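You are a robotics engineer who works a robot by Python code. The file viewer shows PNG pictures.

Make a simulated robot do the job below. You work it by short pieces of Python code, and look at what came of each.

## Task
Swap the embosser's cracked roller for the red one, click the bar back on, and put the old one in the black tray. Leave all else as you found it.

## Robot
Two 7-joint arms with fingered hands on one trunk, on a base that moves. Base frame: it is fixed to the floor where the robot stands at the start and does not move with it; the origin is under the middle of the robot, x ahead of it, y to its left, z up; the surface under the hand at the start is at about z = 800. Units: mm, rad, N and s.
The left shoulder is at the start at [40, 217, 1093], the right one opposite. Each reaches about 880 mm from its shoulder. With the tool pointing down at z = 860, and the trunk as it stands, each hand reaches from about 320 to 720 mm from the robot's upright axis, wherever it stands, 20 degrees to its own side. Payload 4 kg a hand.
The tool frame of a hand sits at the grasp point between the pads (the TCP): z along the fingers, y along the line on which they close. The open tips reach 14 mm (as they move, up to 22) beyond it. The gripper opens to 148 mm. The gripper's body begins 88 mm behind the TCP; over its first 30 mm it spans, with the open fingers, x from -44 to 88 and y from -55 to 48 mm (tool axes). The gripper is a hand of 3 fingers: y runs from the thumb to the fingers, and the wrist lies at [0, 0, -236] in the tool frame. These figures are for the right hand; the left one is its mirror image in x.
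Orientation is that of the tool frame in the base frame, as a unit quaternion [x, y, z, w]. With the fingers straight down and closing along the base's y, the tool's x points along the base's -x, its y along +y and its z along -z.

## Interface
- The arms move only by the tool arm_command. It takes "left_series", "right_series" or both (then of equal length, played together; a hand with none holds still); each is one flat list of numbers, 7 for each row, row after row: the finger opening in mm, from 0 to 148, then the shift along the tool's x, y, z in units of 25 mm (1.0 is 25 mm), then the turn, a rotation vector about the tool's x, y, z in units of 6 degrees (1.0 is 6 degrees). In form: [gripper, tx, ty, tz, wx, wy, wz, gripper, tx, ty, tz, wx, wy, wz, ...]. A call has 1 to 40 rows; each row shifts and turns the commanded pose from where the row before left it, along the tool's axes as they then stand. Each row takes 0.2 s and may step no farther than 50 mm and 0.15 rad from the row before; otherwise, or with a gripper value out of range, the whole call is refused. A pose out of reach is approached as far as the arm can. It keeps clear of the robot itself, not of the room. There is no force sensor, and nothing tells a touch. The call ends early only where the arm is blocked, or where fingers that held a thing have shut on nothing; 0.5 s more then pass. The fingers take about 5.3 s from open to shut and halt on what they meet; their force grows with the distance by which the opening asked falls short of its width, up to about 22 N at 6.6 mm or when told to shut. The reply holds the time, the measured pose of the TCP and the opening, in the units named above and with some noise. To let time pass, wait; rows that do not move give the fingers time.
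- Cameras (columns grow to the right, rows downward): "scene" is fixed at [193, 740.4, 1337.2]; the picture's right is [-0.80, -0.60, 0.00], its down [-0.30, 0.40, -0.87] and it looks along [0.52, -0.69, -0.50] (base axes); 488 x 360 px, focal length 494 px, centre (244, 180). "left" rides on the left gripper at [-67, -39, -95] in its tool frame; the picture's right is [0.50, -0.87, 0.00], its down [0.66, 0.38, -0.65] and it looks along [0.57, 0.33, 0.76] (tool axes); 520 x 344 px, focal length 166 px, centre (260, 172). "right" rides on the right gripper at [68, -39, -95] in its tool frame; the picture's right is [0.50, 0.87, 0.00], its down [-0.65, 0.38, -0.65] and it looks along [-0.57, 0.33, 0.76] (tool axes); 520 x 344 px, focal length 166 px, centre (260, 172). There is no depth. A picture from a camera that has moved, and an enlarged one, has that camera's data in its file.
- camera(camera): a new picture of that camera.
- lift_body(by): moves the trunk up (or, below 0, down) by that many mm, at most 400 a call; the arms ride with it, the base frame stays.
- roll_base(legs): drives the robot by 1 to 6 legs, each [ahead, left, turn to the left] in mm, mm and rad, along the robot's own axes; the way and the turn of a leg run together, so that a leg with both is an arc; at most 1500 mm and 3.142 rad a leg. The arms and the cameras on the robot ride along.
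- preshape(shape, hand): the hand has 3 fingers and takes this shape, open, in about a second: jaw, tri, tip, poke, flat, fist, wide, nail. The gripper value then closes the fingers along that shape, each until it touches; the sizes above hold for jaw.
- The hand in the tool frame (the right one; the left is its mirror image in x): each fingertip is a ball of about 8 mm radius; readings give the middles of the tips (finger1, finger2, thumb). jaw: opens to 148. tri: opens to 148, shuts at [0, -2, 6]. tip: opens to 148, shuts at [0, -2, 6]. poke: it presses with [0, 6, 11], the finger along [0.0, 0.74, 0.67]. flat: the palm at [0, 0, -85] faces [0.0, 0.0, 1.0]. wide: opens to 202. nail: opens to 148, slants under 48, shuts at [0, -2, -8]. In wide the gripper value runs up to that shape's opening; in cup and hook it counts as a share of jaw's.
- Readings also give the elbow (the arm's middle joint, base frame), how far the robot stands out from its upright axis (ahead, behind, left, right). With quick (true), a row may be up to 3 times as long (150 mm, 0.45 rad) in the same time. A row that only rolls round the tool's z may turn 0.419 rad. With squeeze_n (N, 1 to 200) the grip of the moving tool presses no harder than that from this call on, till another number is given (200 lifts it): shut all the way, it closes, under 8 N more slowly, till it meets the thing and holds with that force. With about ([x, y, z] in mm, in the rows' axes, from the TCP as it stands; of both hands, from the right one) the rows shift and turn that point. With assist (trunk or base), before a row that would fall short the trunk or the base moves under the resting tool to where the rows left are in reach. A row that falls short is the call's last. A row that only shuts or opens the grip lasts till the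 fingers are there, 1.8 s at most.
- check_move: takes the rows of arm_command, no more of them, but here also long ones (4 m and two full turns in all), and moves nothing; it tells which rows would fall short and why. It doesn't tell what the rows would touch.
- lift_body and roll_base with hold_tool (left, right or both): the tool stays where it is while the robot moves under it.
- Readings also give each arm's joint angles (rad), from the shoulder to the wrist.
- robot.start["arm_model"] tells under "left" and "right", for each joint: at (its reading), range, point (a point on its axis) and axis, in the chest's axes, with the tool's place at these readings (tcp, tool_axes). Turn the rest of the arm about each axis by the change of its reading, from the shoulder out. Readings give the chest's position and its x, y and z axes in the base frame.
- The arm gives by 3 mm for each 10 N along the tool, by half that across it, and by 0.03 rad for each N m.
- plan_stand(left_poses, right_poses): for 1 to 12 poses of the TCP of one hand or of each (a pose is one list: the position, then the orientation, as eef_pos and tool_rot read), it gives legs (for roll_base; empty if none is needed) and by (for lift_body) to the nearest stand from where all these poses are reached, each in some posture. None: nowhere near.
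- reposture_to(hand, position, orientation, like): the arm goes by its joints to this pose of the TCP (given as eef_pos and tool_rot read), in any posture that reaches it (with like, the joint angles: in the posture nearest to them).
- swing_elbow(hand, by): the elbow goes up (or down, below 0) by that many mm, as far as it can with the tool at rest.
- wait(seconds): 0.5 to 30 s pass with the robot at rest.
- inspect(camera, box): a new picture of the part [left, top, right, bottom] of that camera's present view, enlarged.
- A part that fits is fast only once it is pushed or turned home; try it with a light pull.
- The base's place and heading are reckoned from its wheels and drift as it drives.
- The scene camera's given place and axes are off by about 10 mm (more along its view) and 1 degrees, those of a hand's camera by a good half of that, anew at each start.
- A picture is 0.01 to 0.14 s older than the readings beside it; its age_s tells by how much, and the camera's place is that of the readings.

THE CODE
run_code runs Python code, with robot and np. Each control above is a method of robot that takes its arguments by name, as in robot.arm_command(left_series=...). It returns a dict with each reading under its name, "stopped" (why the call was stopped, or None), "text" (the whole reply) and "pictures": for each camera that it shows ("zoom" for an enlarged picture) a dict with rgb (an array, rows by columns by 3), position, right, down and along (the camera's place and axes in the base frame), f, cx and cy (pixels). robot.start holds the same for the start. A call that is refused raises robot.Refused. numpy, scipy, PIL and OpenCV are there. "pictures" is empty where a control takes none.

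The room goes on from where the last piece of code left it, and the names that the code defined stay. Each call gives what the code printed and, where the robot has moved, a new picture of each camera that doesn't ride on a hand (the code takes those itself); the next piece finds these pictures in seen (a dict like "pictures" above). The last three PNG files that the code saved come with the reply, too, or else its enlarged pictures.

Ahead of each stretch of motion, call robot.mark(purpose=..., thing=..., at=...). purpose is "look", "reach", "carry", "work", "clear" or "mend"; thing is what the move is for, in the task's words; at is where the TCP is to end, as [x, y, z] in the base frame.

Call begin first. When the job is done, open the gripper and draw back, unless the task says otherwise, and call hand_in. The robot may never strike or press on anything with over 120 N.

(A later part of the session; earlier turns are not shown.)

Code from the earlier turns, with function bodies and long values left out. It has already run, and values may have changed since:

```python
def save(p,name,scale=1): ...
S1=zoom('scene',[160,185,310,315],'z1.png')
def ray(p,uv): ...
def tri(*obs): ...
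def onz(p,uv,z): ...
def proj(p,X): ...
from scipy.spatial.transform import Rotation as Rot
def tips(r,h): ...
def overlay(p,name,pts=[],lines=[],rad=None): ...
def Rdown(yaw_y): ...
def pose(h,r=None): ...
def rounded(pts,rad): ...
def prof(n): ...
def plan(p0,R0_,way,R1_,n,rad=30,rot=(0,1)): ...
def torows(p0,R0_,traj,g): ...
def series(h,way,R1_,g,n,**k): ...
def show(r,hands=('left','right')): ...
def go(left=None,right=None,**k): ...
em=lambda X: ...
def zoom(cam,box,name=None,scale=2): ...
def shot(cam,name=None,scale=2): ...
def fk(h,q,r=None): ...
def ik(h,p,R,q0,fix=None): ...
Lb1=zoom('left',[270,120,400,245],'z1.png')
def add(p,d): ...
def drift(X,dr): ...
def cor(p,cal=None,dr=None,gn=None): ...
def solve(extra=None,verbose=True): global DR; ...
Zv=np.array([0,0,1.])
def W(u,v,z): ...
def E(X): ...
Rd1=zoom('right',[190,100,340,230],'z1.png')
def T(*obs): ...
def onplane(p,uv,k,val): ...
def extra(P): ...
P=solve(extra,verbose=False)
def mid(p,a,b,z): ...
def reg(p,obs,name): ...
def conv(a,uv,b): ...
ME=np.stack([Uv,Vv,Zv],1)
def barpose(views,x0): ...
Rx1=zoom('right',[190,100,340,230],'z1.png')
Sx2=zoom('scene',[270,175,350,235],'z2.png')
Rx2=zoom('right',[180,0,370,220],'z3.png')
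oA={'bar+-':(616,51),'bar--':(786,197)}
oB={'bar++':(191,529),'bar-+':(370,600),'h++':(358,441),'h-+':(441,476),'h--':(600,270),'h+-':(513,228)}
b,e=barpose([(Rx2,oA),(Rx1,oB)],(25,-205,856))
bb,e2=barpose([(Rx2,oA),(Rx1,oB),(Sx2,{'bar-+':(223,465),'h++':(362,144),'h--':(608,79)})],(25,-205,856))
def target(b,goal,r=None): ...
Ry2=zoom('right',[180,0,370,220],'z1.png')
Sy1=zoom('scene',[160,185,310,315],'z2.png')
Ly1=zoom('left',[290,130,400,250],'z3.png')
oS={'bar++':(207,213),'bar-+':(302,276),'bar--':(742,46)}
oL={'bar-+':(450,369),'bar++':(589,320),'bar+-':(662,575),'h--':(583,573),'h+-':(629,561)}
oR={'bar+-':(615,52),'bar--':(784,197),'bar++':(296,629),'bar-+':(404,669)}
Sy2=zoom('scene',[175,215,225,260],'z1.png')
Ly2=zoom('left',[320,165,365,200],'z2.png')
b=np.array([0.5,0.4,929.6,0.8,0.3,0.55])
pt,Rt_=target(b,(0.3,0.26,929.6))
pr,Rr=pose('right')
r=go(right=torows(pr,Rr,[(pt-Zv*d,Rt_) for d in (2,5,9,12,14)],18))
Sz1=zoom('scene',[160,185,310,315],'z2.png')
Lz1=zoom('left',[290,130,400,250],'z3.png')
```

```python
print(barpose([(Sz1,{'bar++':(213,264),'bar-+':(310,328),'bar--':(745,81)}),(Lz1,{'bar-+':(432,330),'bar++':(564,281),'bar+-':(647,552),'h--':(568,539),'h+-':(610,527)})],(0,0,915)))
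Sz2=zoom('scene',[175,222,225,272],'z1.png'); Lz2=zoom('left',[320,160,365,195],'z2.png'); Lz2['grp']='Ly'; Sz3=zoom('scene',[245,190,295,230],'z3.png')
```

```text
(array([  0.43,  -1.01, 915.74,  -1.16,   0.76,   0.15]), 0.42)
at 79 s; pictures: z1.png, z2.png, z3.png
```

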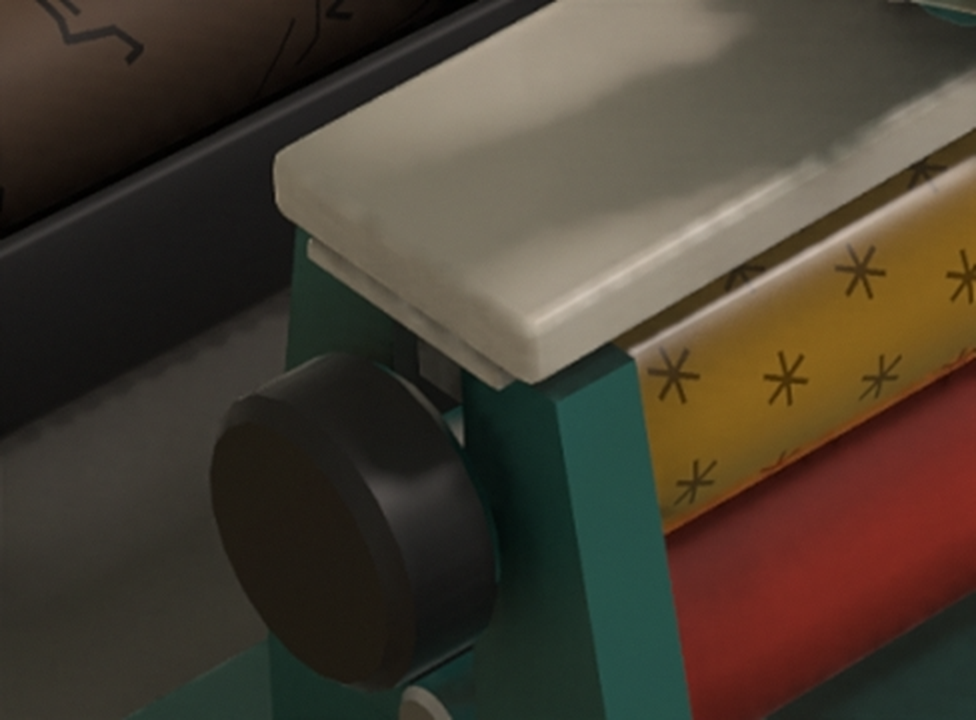

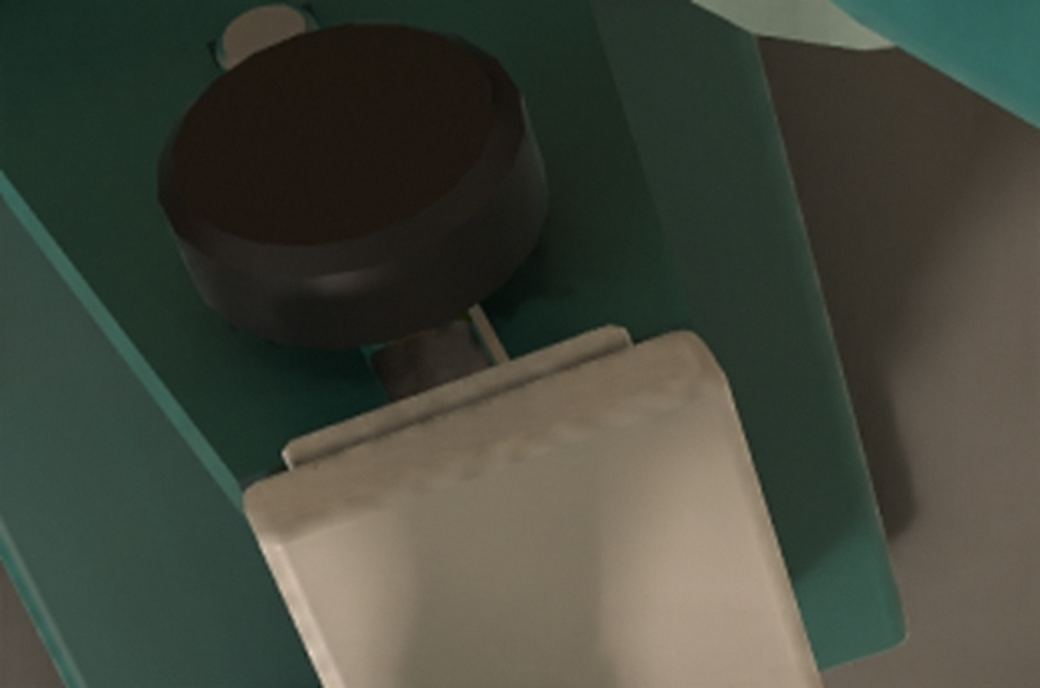

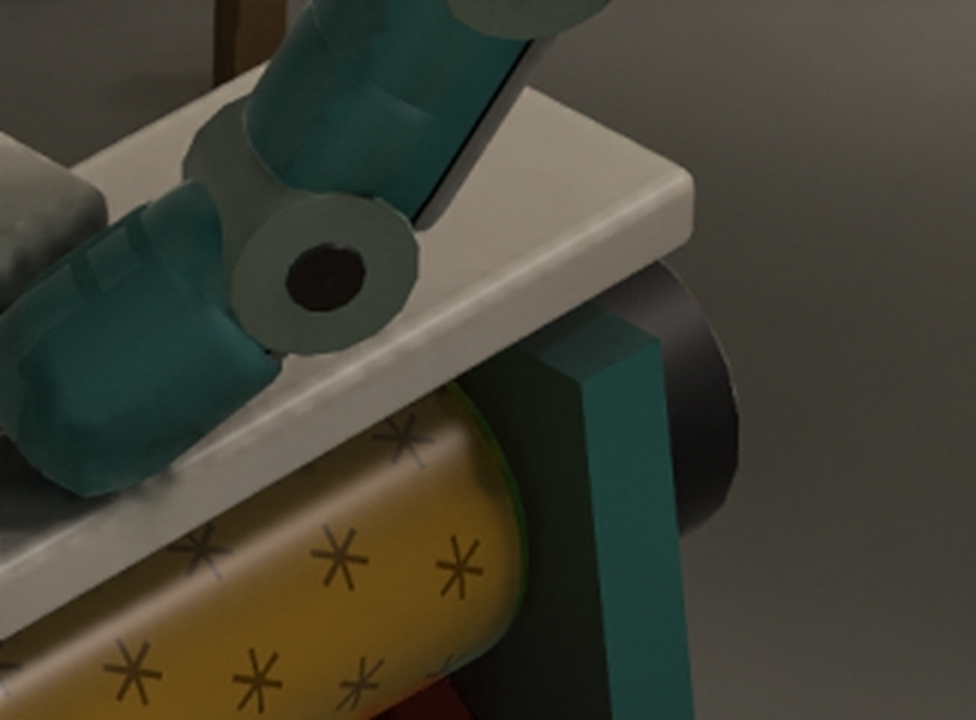

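```python
b=np.array([0.4,-1.1,915.7,-0.9,0.2,0.15])
pt,Rt_=target(b,(0.3,0.3,915.7)); pr,Rr=pose('right'); print(E(pt)-E(pr))
robot.mark(purpose='work',thing='the bar',at=(pt-Zv*8).tolist())
r=go(right=torows(pr,Rr,[(pt-Zv*d,Rt_) for d in (0.3,1.5,3,4.5,6,7)],18)); print(E(r['right_eef_pos']))
Ra2_=zoom('right',[180,0,370,220],'z1.png'); Sa1=zoom('scene',[160,185,310,315],'z2.png'); Sa4=zoom('scene',[170,225,230,300],'z3.png'); La1=zoom('left',[290,130,400,250]); La1['grp']='Ly'
```

```text
[-0.15  1.18  0.  ]
t 80.9 stopped None
right [556.9 269.  924.9] yawY 169.36 z [0.075, -0.013, -0.997] w 23.0 [[11.9, 8.9, 3.4], [-9.3, 9.2, 2.3], [-0.3, -19.4, 5.2]] elbow [547.5, -7.8, 1190.3] q [1.852, 0.194, -1.745, 1.606, -1.922, 1.77, 1.365]
[ -4.37   2.38 924.9 ]
at 81 s; pictures: scene, z1.png, z2.png, z3.png
```

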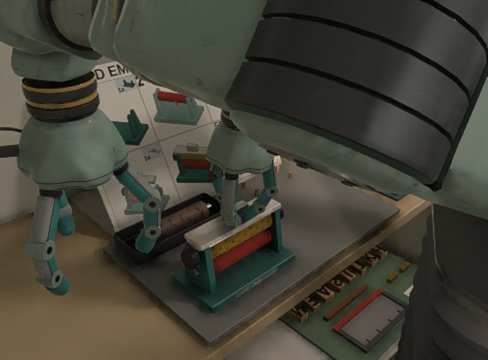

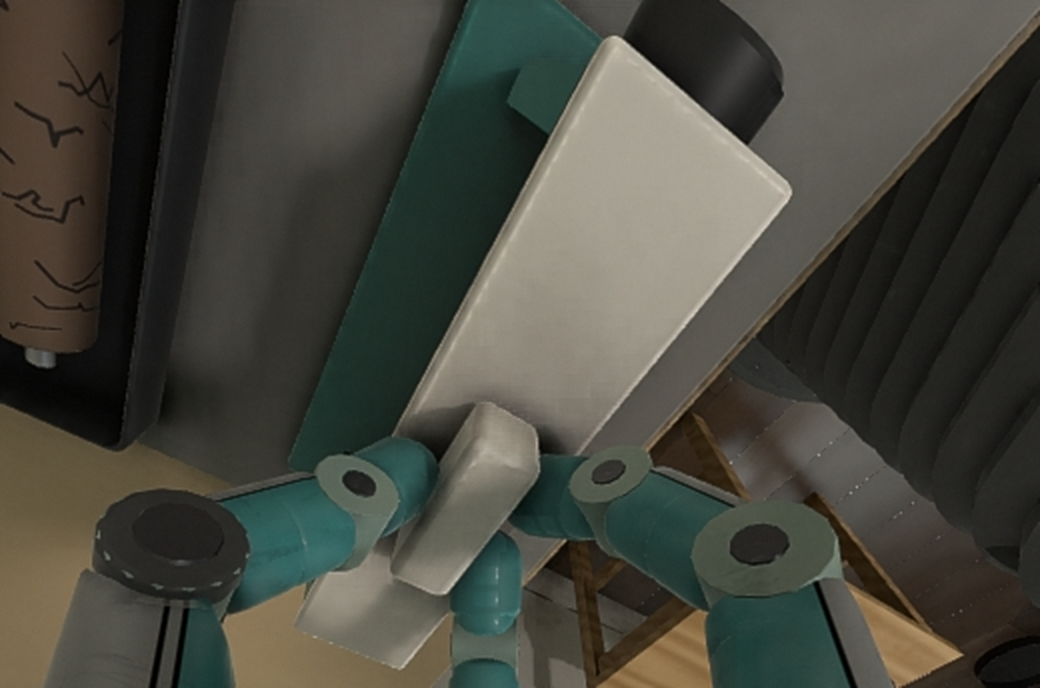

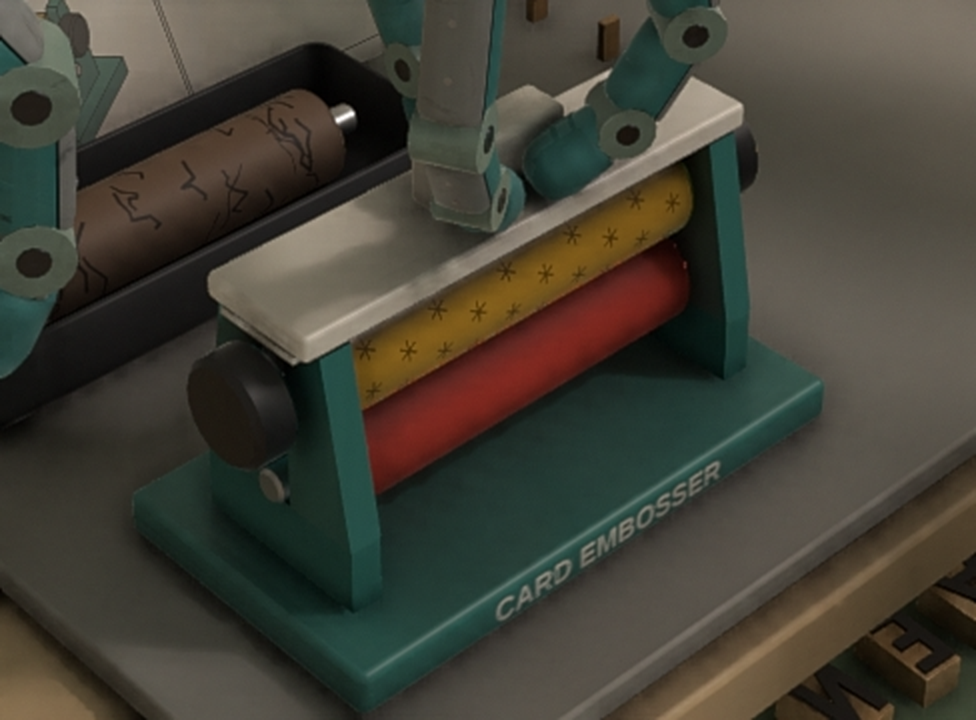

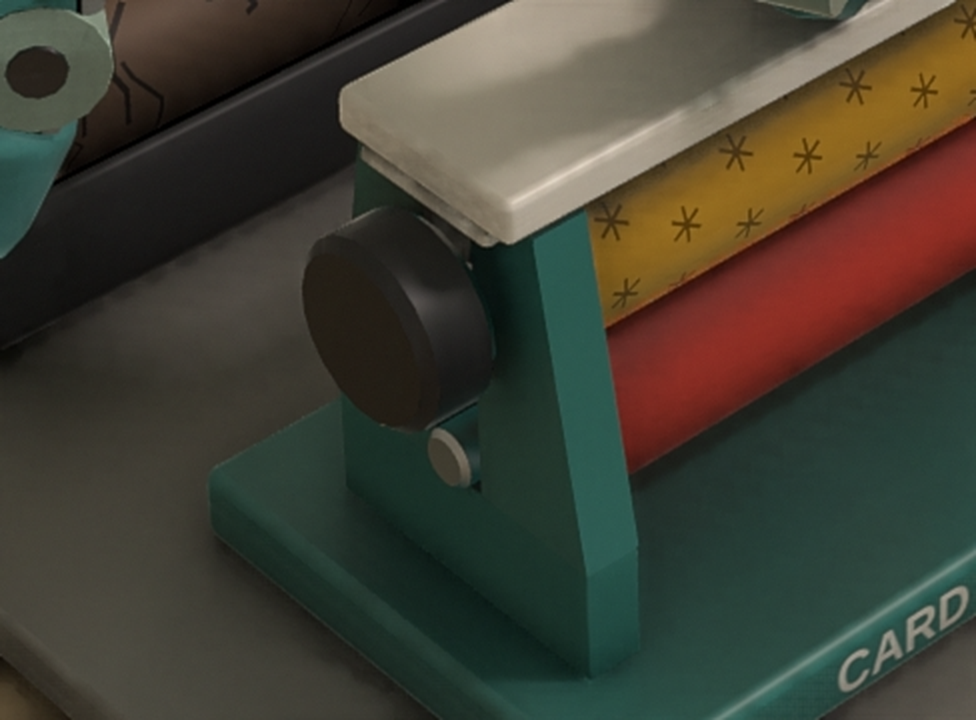

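```python
pr,Rr=pose('right')
r=go(right=torows(pr,Rr,[(pr-Zv*d,Rr) for d in (2,4,5,5,5,2,-1,-2.7)],18)); print(E(r['right_eef_pos']))
Rb2_=zoom('right',[190,100,340,230],'z1.png'); Sb1_=zoom('scene',[160,185,310,315],'z2.png')
```

```text
t 82.8 stopped None
right [555.8 268.5 926.5] yawY 169.36 z [0.071, -0.011, -0.997] w 23.0 [[10.7, 8.4, 3.1], [-11.1, 8.1, 3.7], [0.2, -20.3, 6.1]] elbow [549.4, -7.5, 1187.9] q [1.855, 0.195, -1.744, 1.609, -1.92, 1.772, 1.367]
[ -5.37   1.7  926.5 ]
at 83 s; pictures: scene, z1.png, z2.png
```

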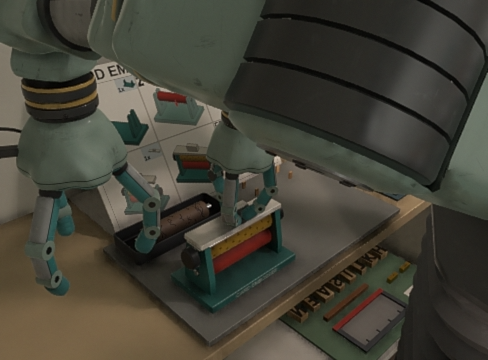

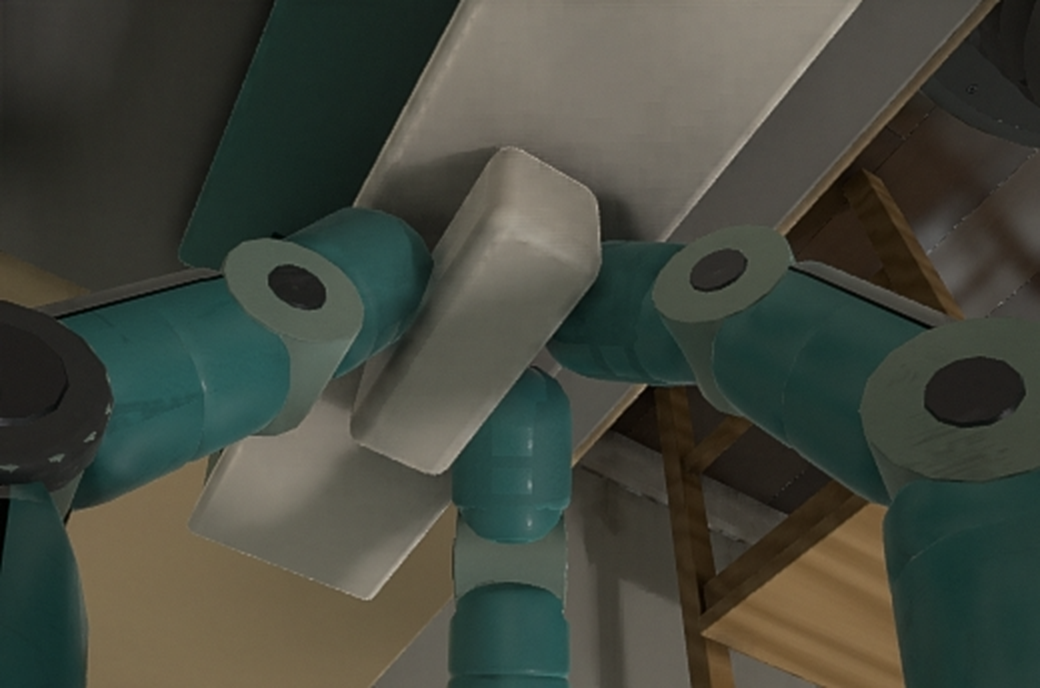

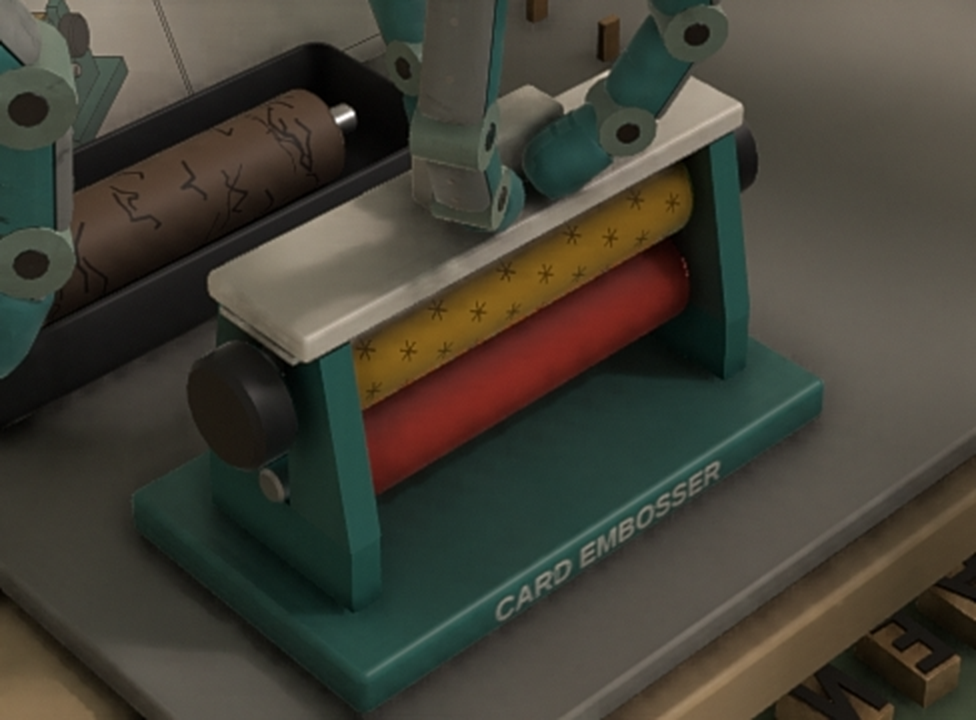

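```python
pr,Rr=pose('right')
robot.mark(purpose='work',thing='the bar',at=(pr+Zv*2.5).tolist())
r=go(right=torows(pr,Rr,[(pr+Zv*d,Rr) for d in (0,0,0.8,1.6,2.5)],18),squeeze_n=2); print(E(r['right_eef_pos']))
Rc2_=zoom('right',[190,100,340,230],'z1.png'); Sc1_=zoom('scene',[160,185,310,315],'z2.png'); Sc4_=zoom('scene',[170,225,230,300],'z3.png')
```

```text
t 84.1 stopped None
right [556.6 268.9 928.6] yawY 169.35 z [0.073, -0.01, -0.997] w 22.9 [[13.6, 8.6, 4.5], [-13.4, 9.5, 5.2], [0.2, -20.3, 6.1]] elbow [546.1, -8.1, 1191.6] q [1.859, 0.194, -1.742, 1.606, -1.916, 1.773, 1.361]
[ -4.65   2.23 928.6 ]
at 84 s; pictures: scene, z1.png, z2.png, z3.png
```

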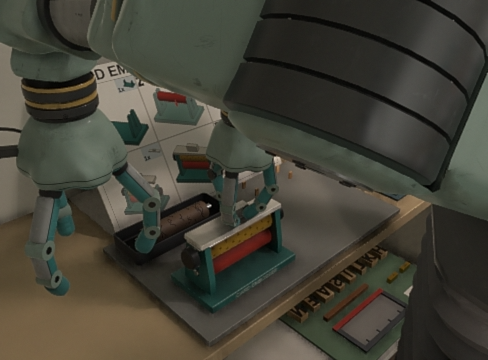

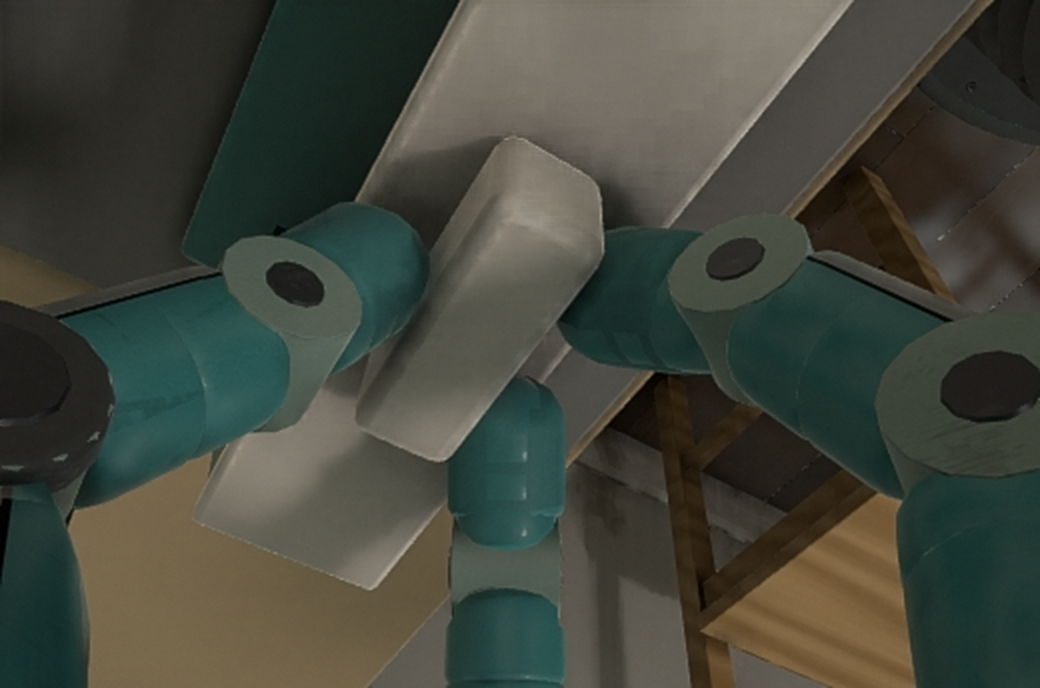

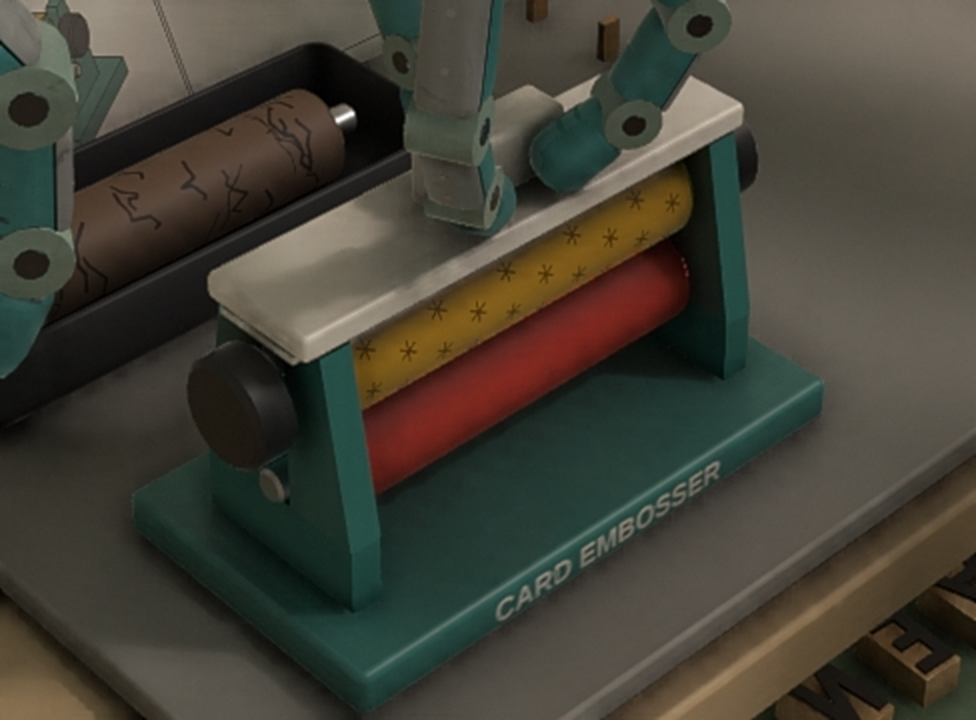

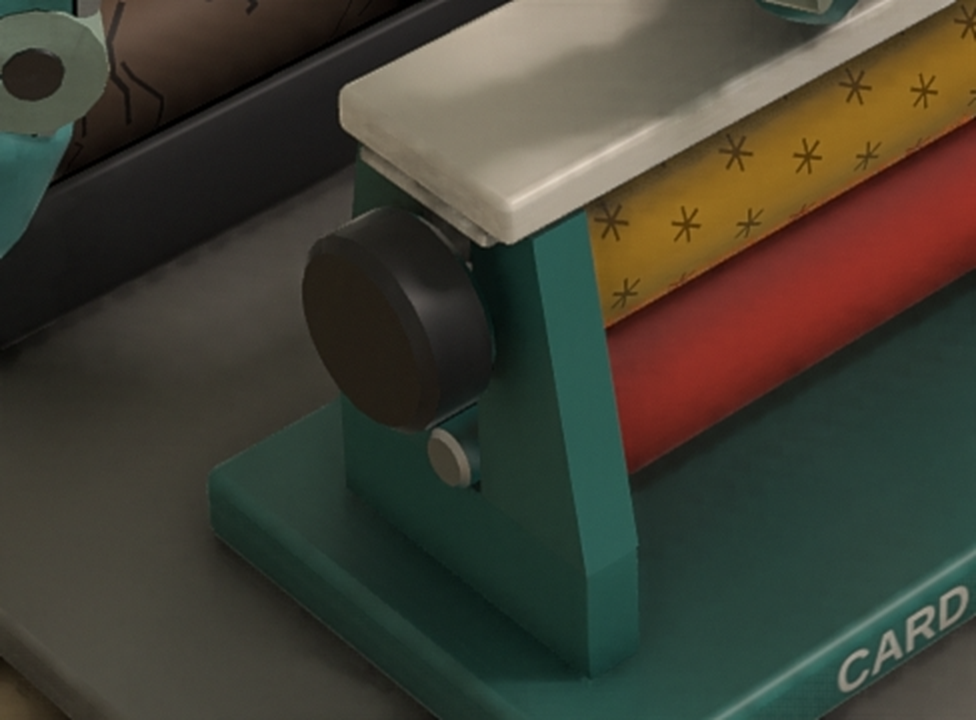

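```python
pr,Rr=pose('right')
r=go(right=torows(pr,Rr,[(pr+Zv*d,Rr) for d in (1,2,3)],18),squeeze_n=2); print(E(r['right_eef_pos']))
Rd2_=zoom('right',[190,100,340,230],'z1.png'); Sd1_=zoom('scene',[160,185,310,315],'z2.png'); Sd4_=zoom('scene',[170,225,230,300],'z3.png')
```

```text
t 85.1 stopped None
right [557.  268.4 931.9] yawY 169.35 z [0.073, -0.01, -0.997] w 22.9 [[14.1, 10.1, 5.2], [-15.0, 10.3, 5.4], [0.2, -20.3, 6.1]] elbow [544.2, -10.6, 1194.4] q [1.864, 0.194, -1.74, 1.604, -1.913, 1.778, 1.356]
[ -4.17   1.81 931.9 ]
at 85 s; pictures: scene, z1.png, z2.png, z3.png
```

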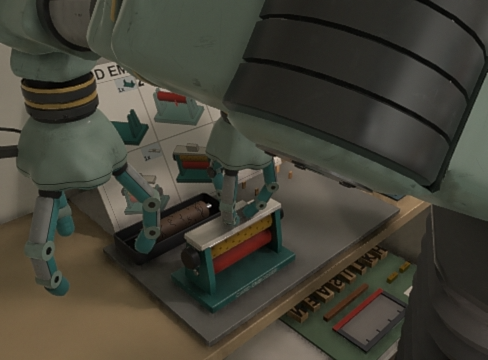

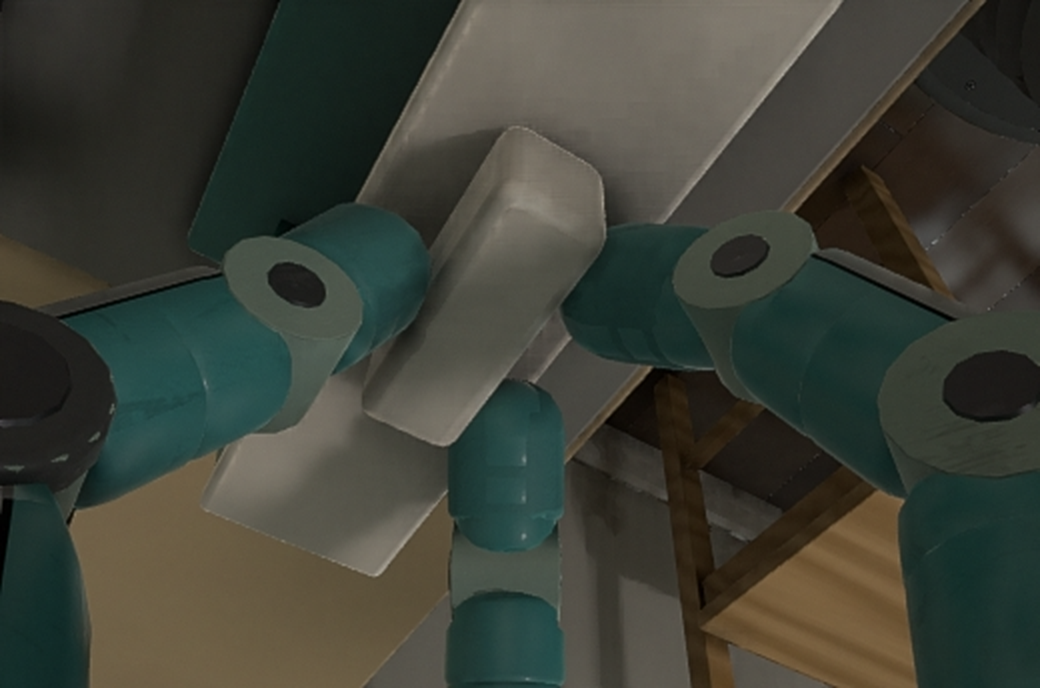

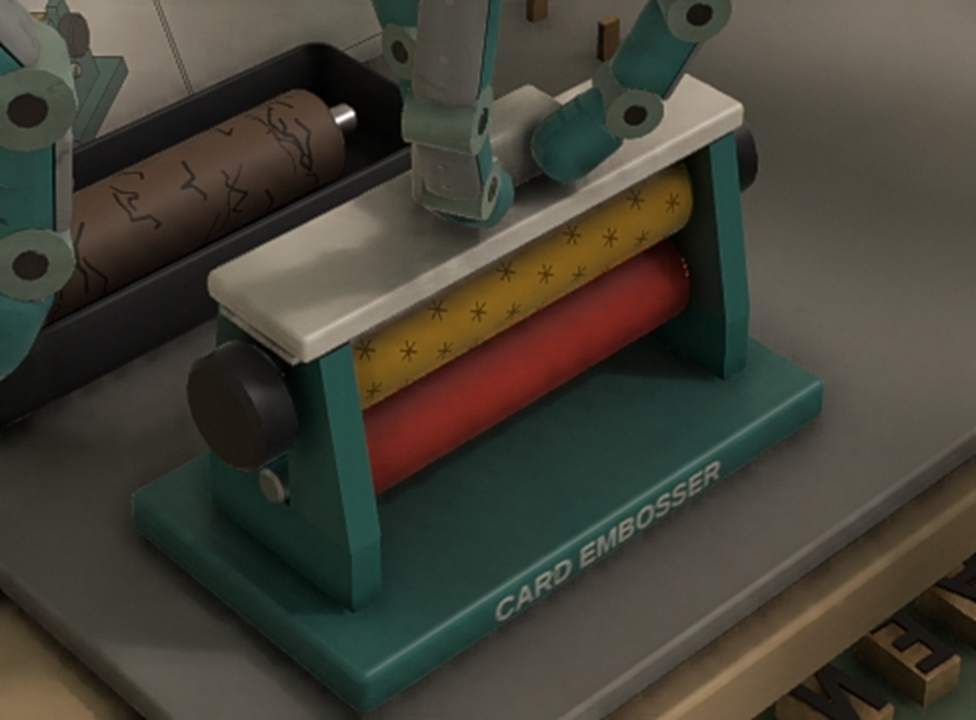

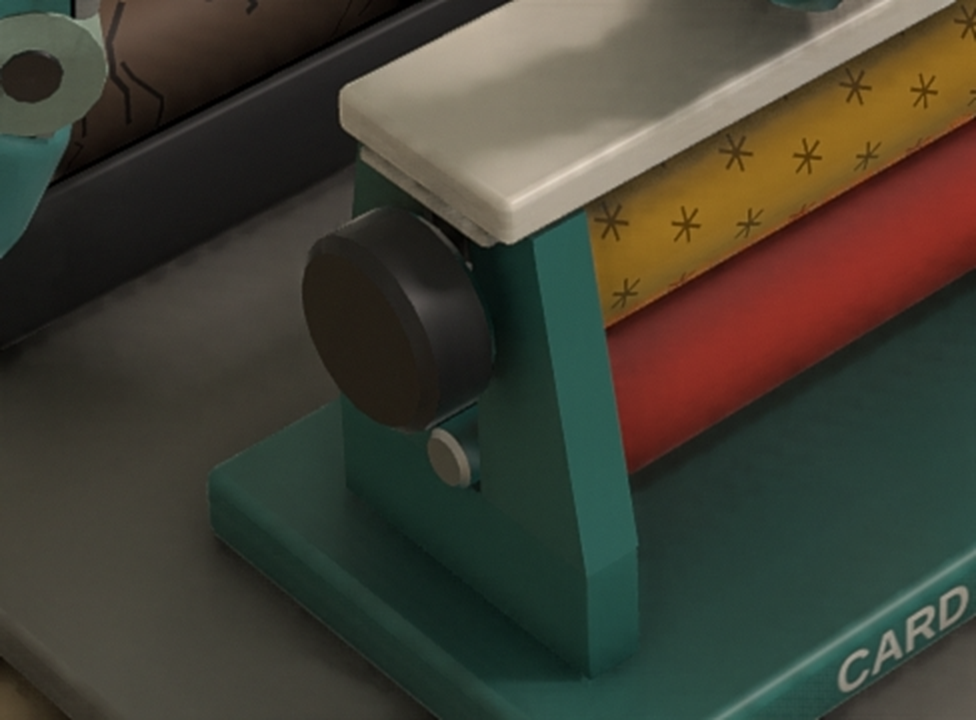

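```python
pr,Rr=pose('right'); END=W(-30,-60,1040)
robot.mark(purpose='clear',thing='the bar',at=END.tolist())
r=go(right=torows(pr,Rr,[(pr,Rr)]*4+plan(pr,Rr,[pr+Zv*55,END],Rdown(170),9,rad=30),90),squeeze_n=200); print(E(r['right_eef_pos']))
F1=zoom('scene',[160,185,310,315],'z1.png'); F2=shot('right','z2.png'); F3=zoom('scene',[95,150,400,350],'z3.png')
```

```text
t 89.5 stopped None
right [ 522.   212.1 1040.2] yawY 170.43 z [0.002, 0.001, -1.0] w 89.6 [[46.1, 27.6, 5.7], [-46.0, 26.1, 5.6], [-0.5, -53.7, 5.7]] elbow [529.0, -69.1, 1256.9] q [2.061, 0.333, -1.642, 1.712, -1.74, 1.946, 1.25]
[ -28.97  -59.67 1040.2 ]
at 90 s; pictures: scene, z1.png, z2.png, z3.png
```

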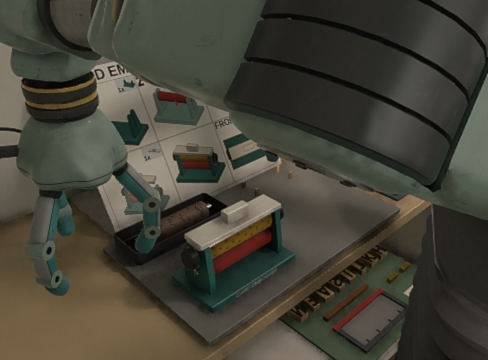

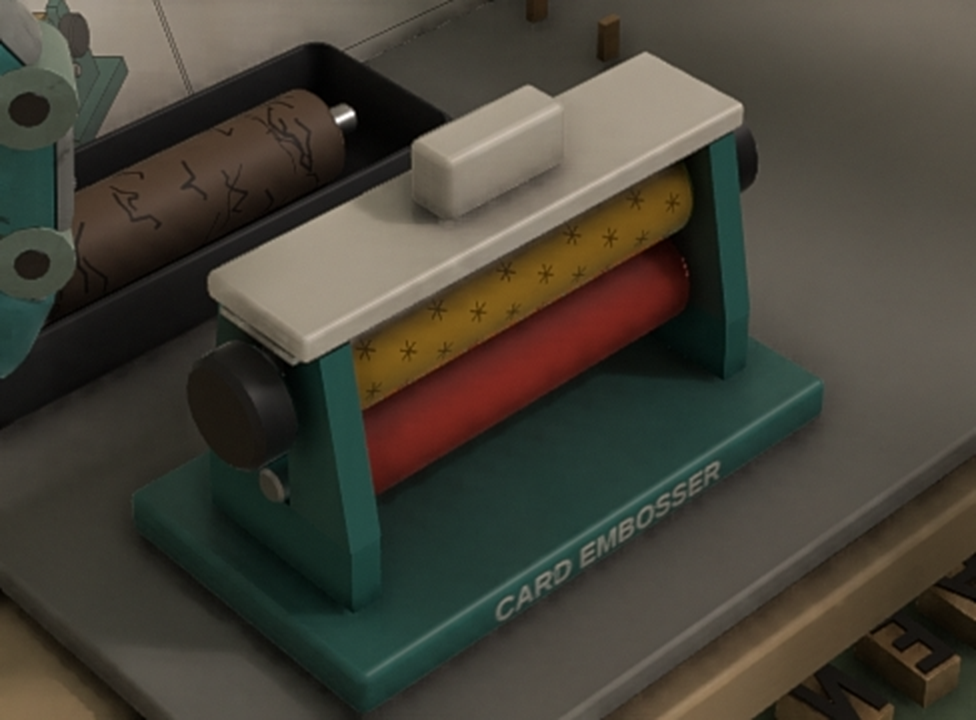

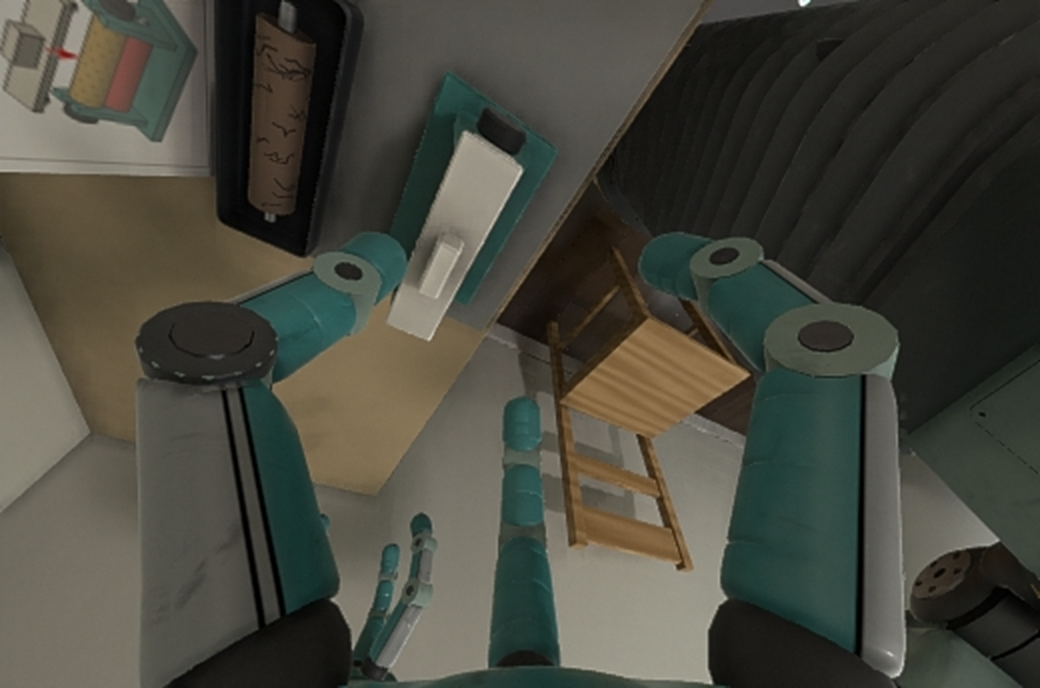

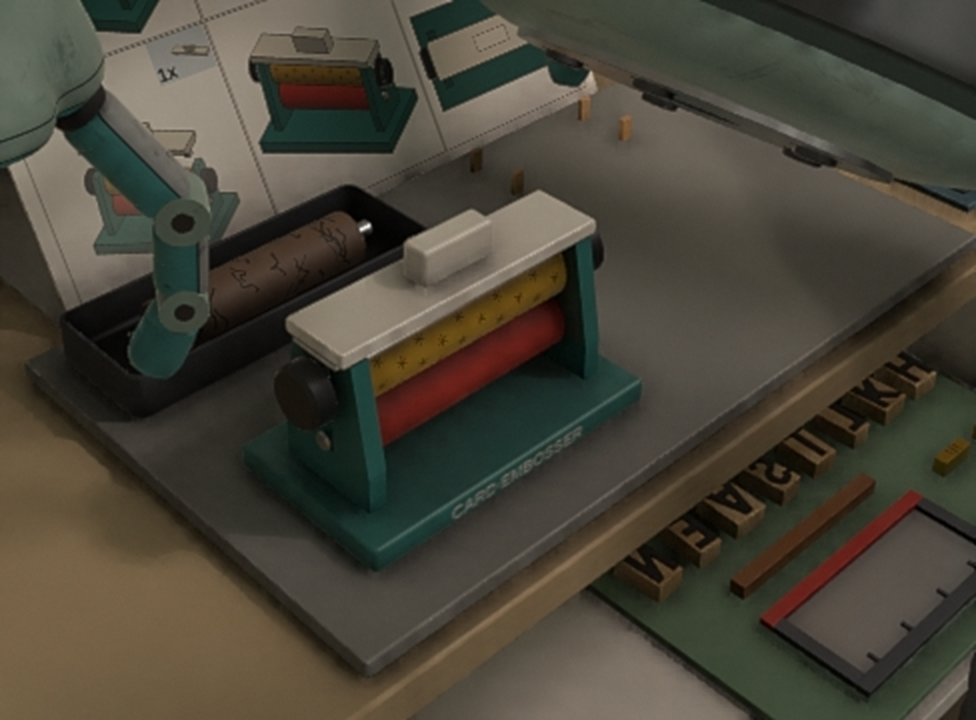

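Request:
hand_in()

```text
Handed in.
```

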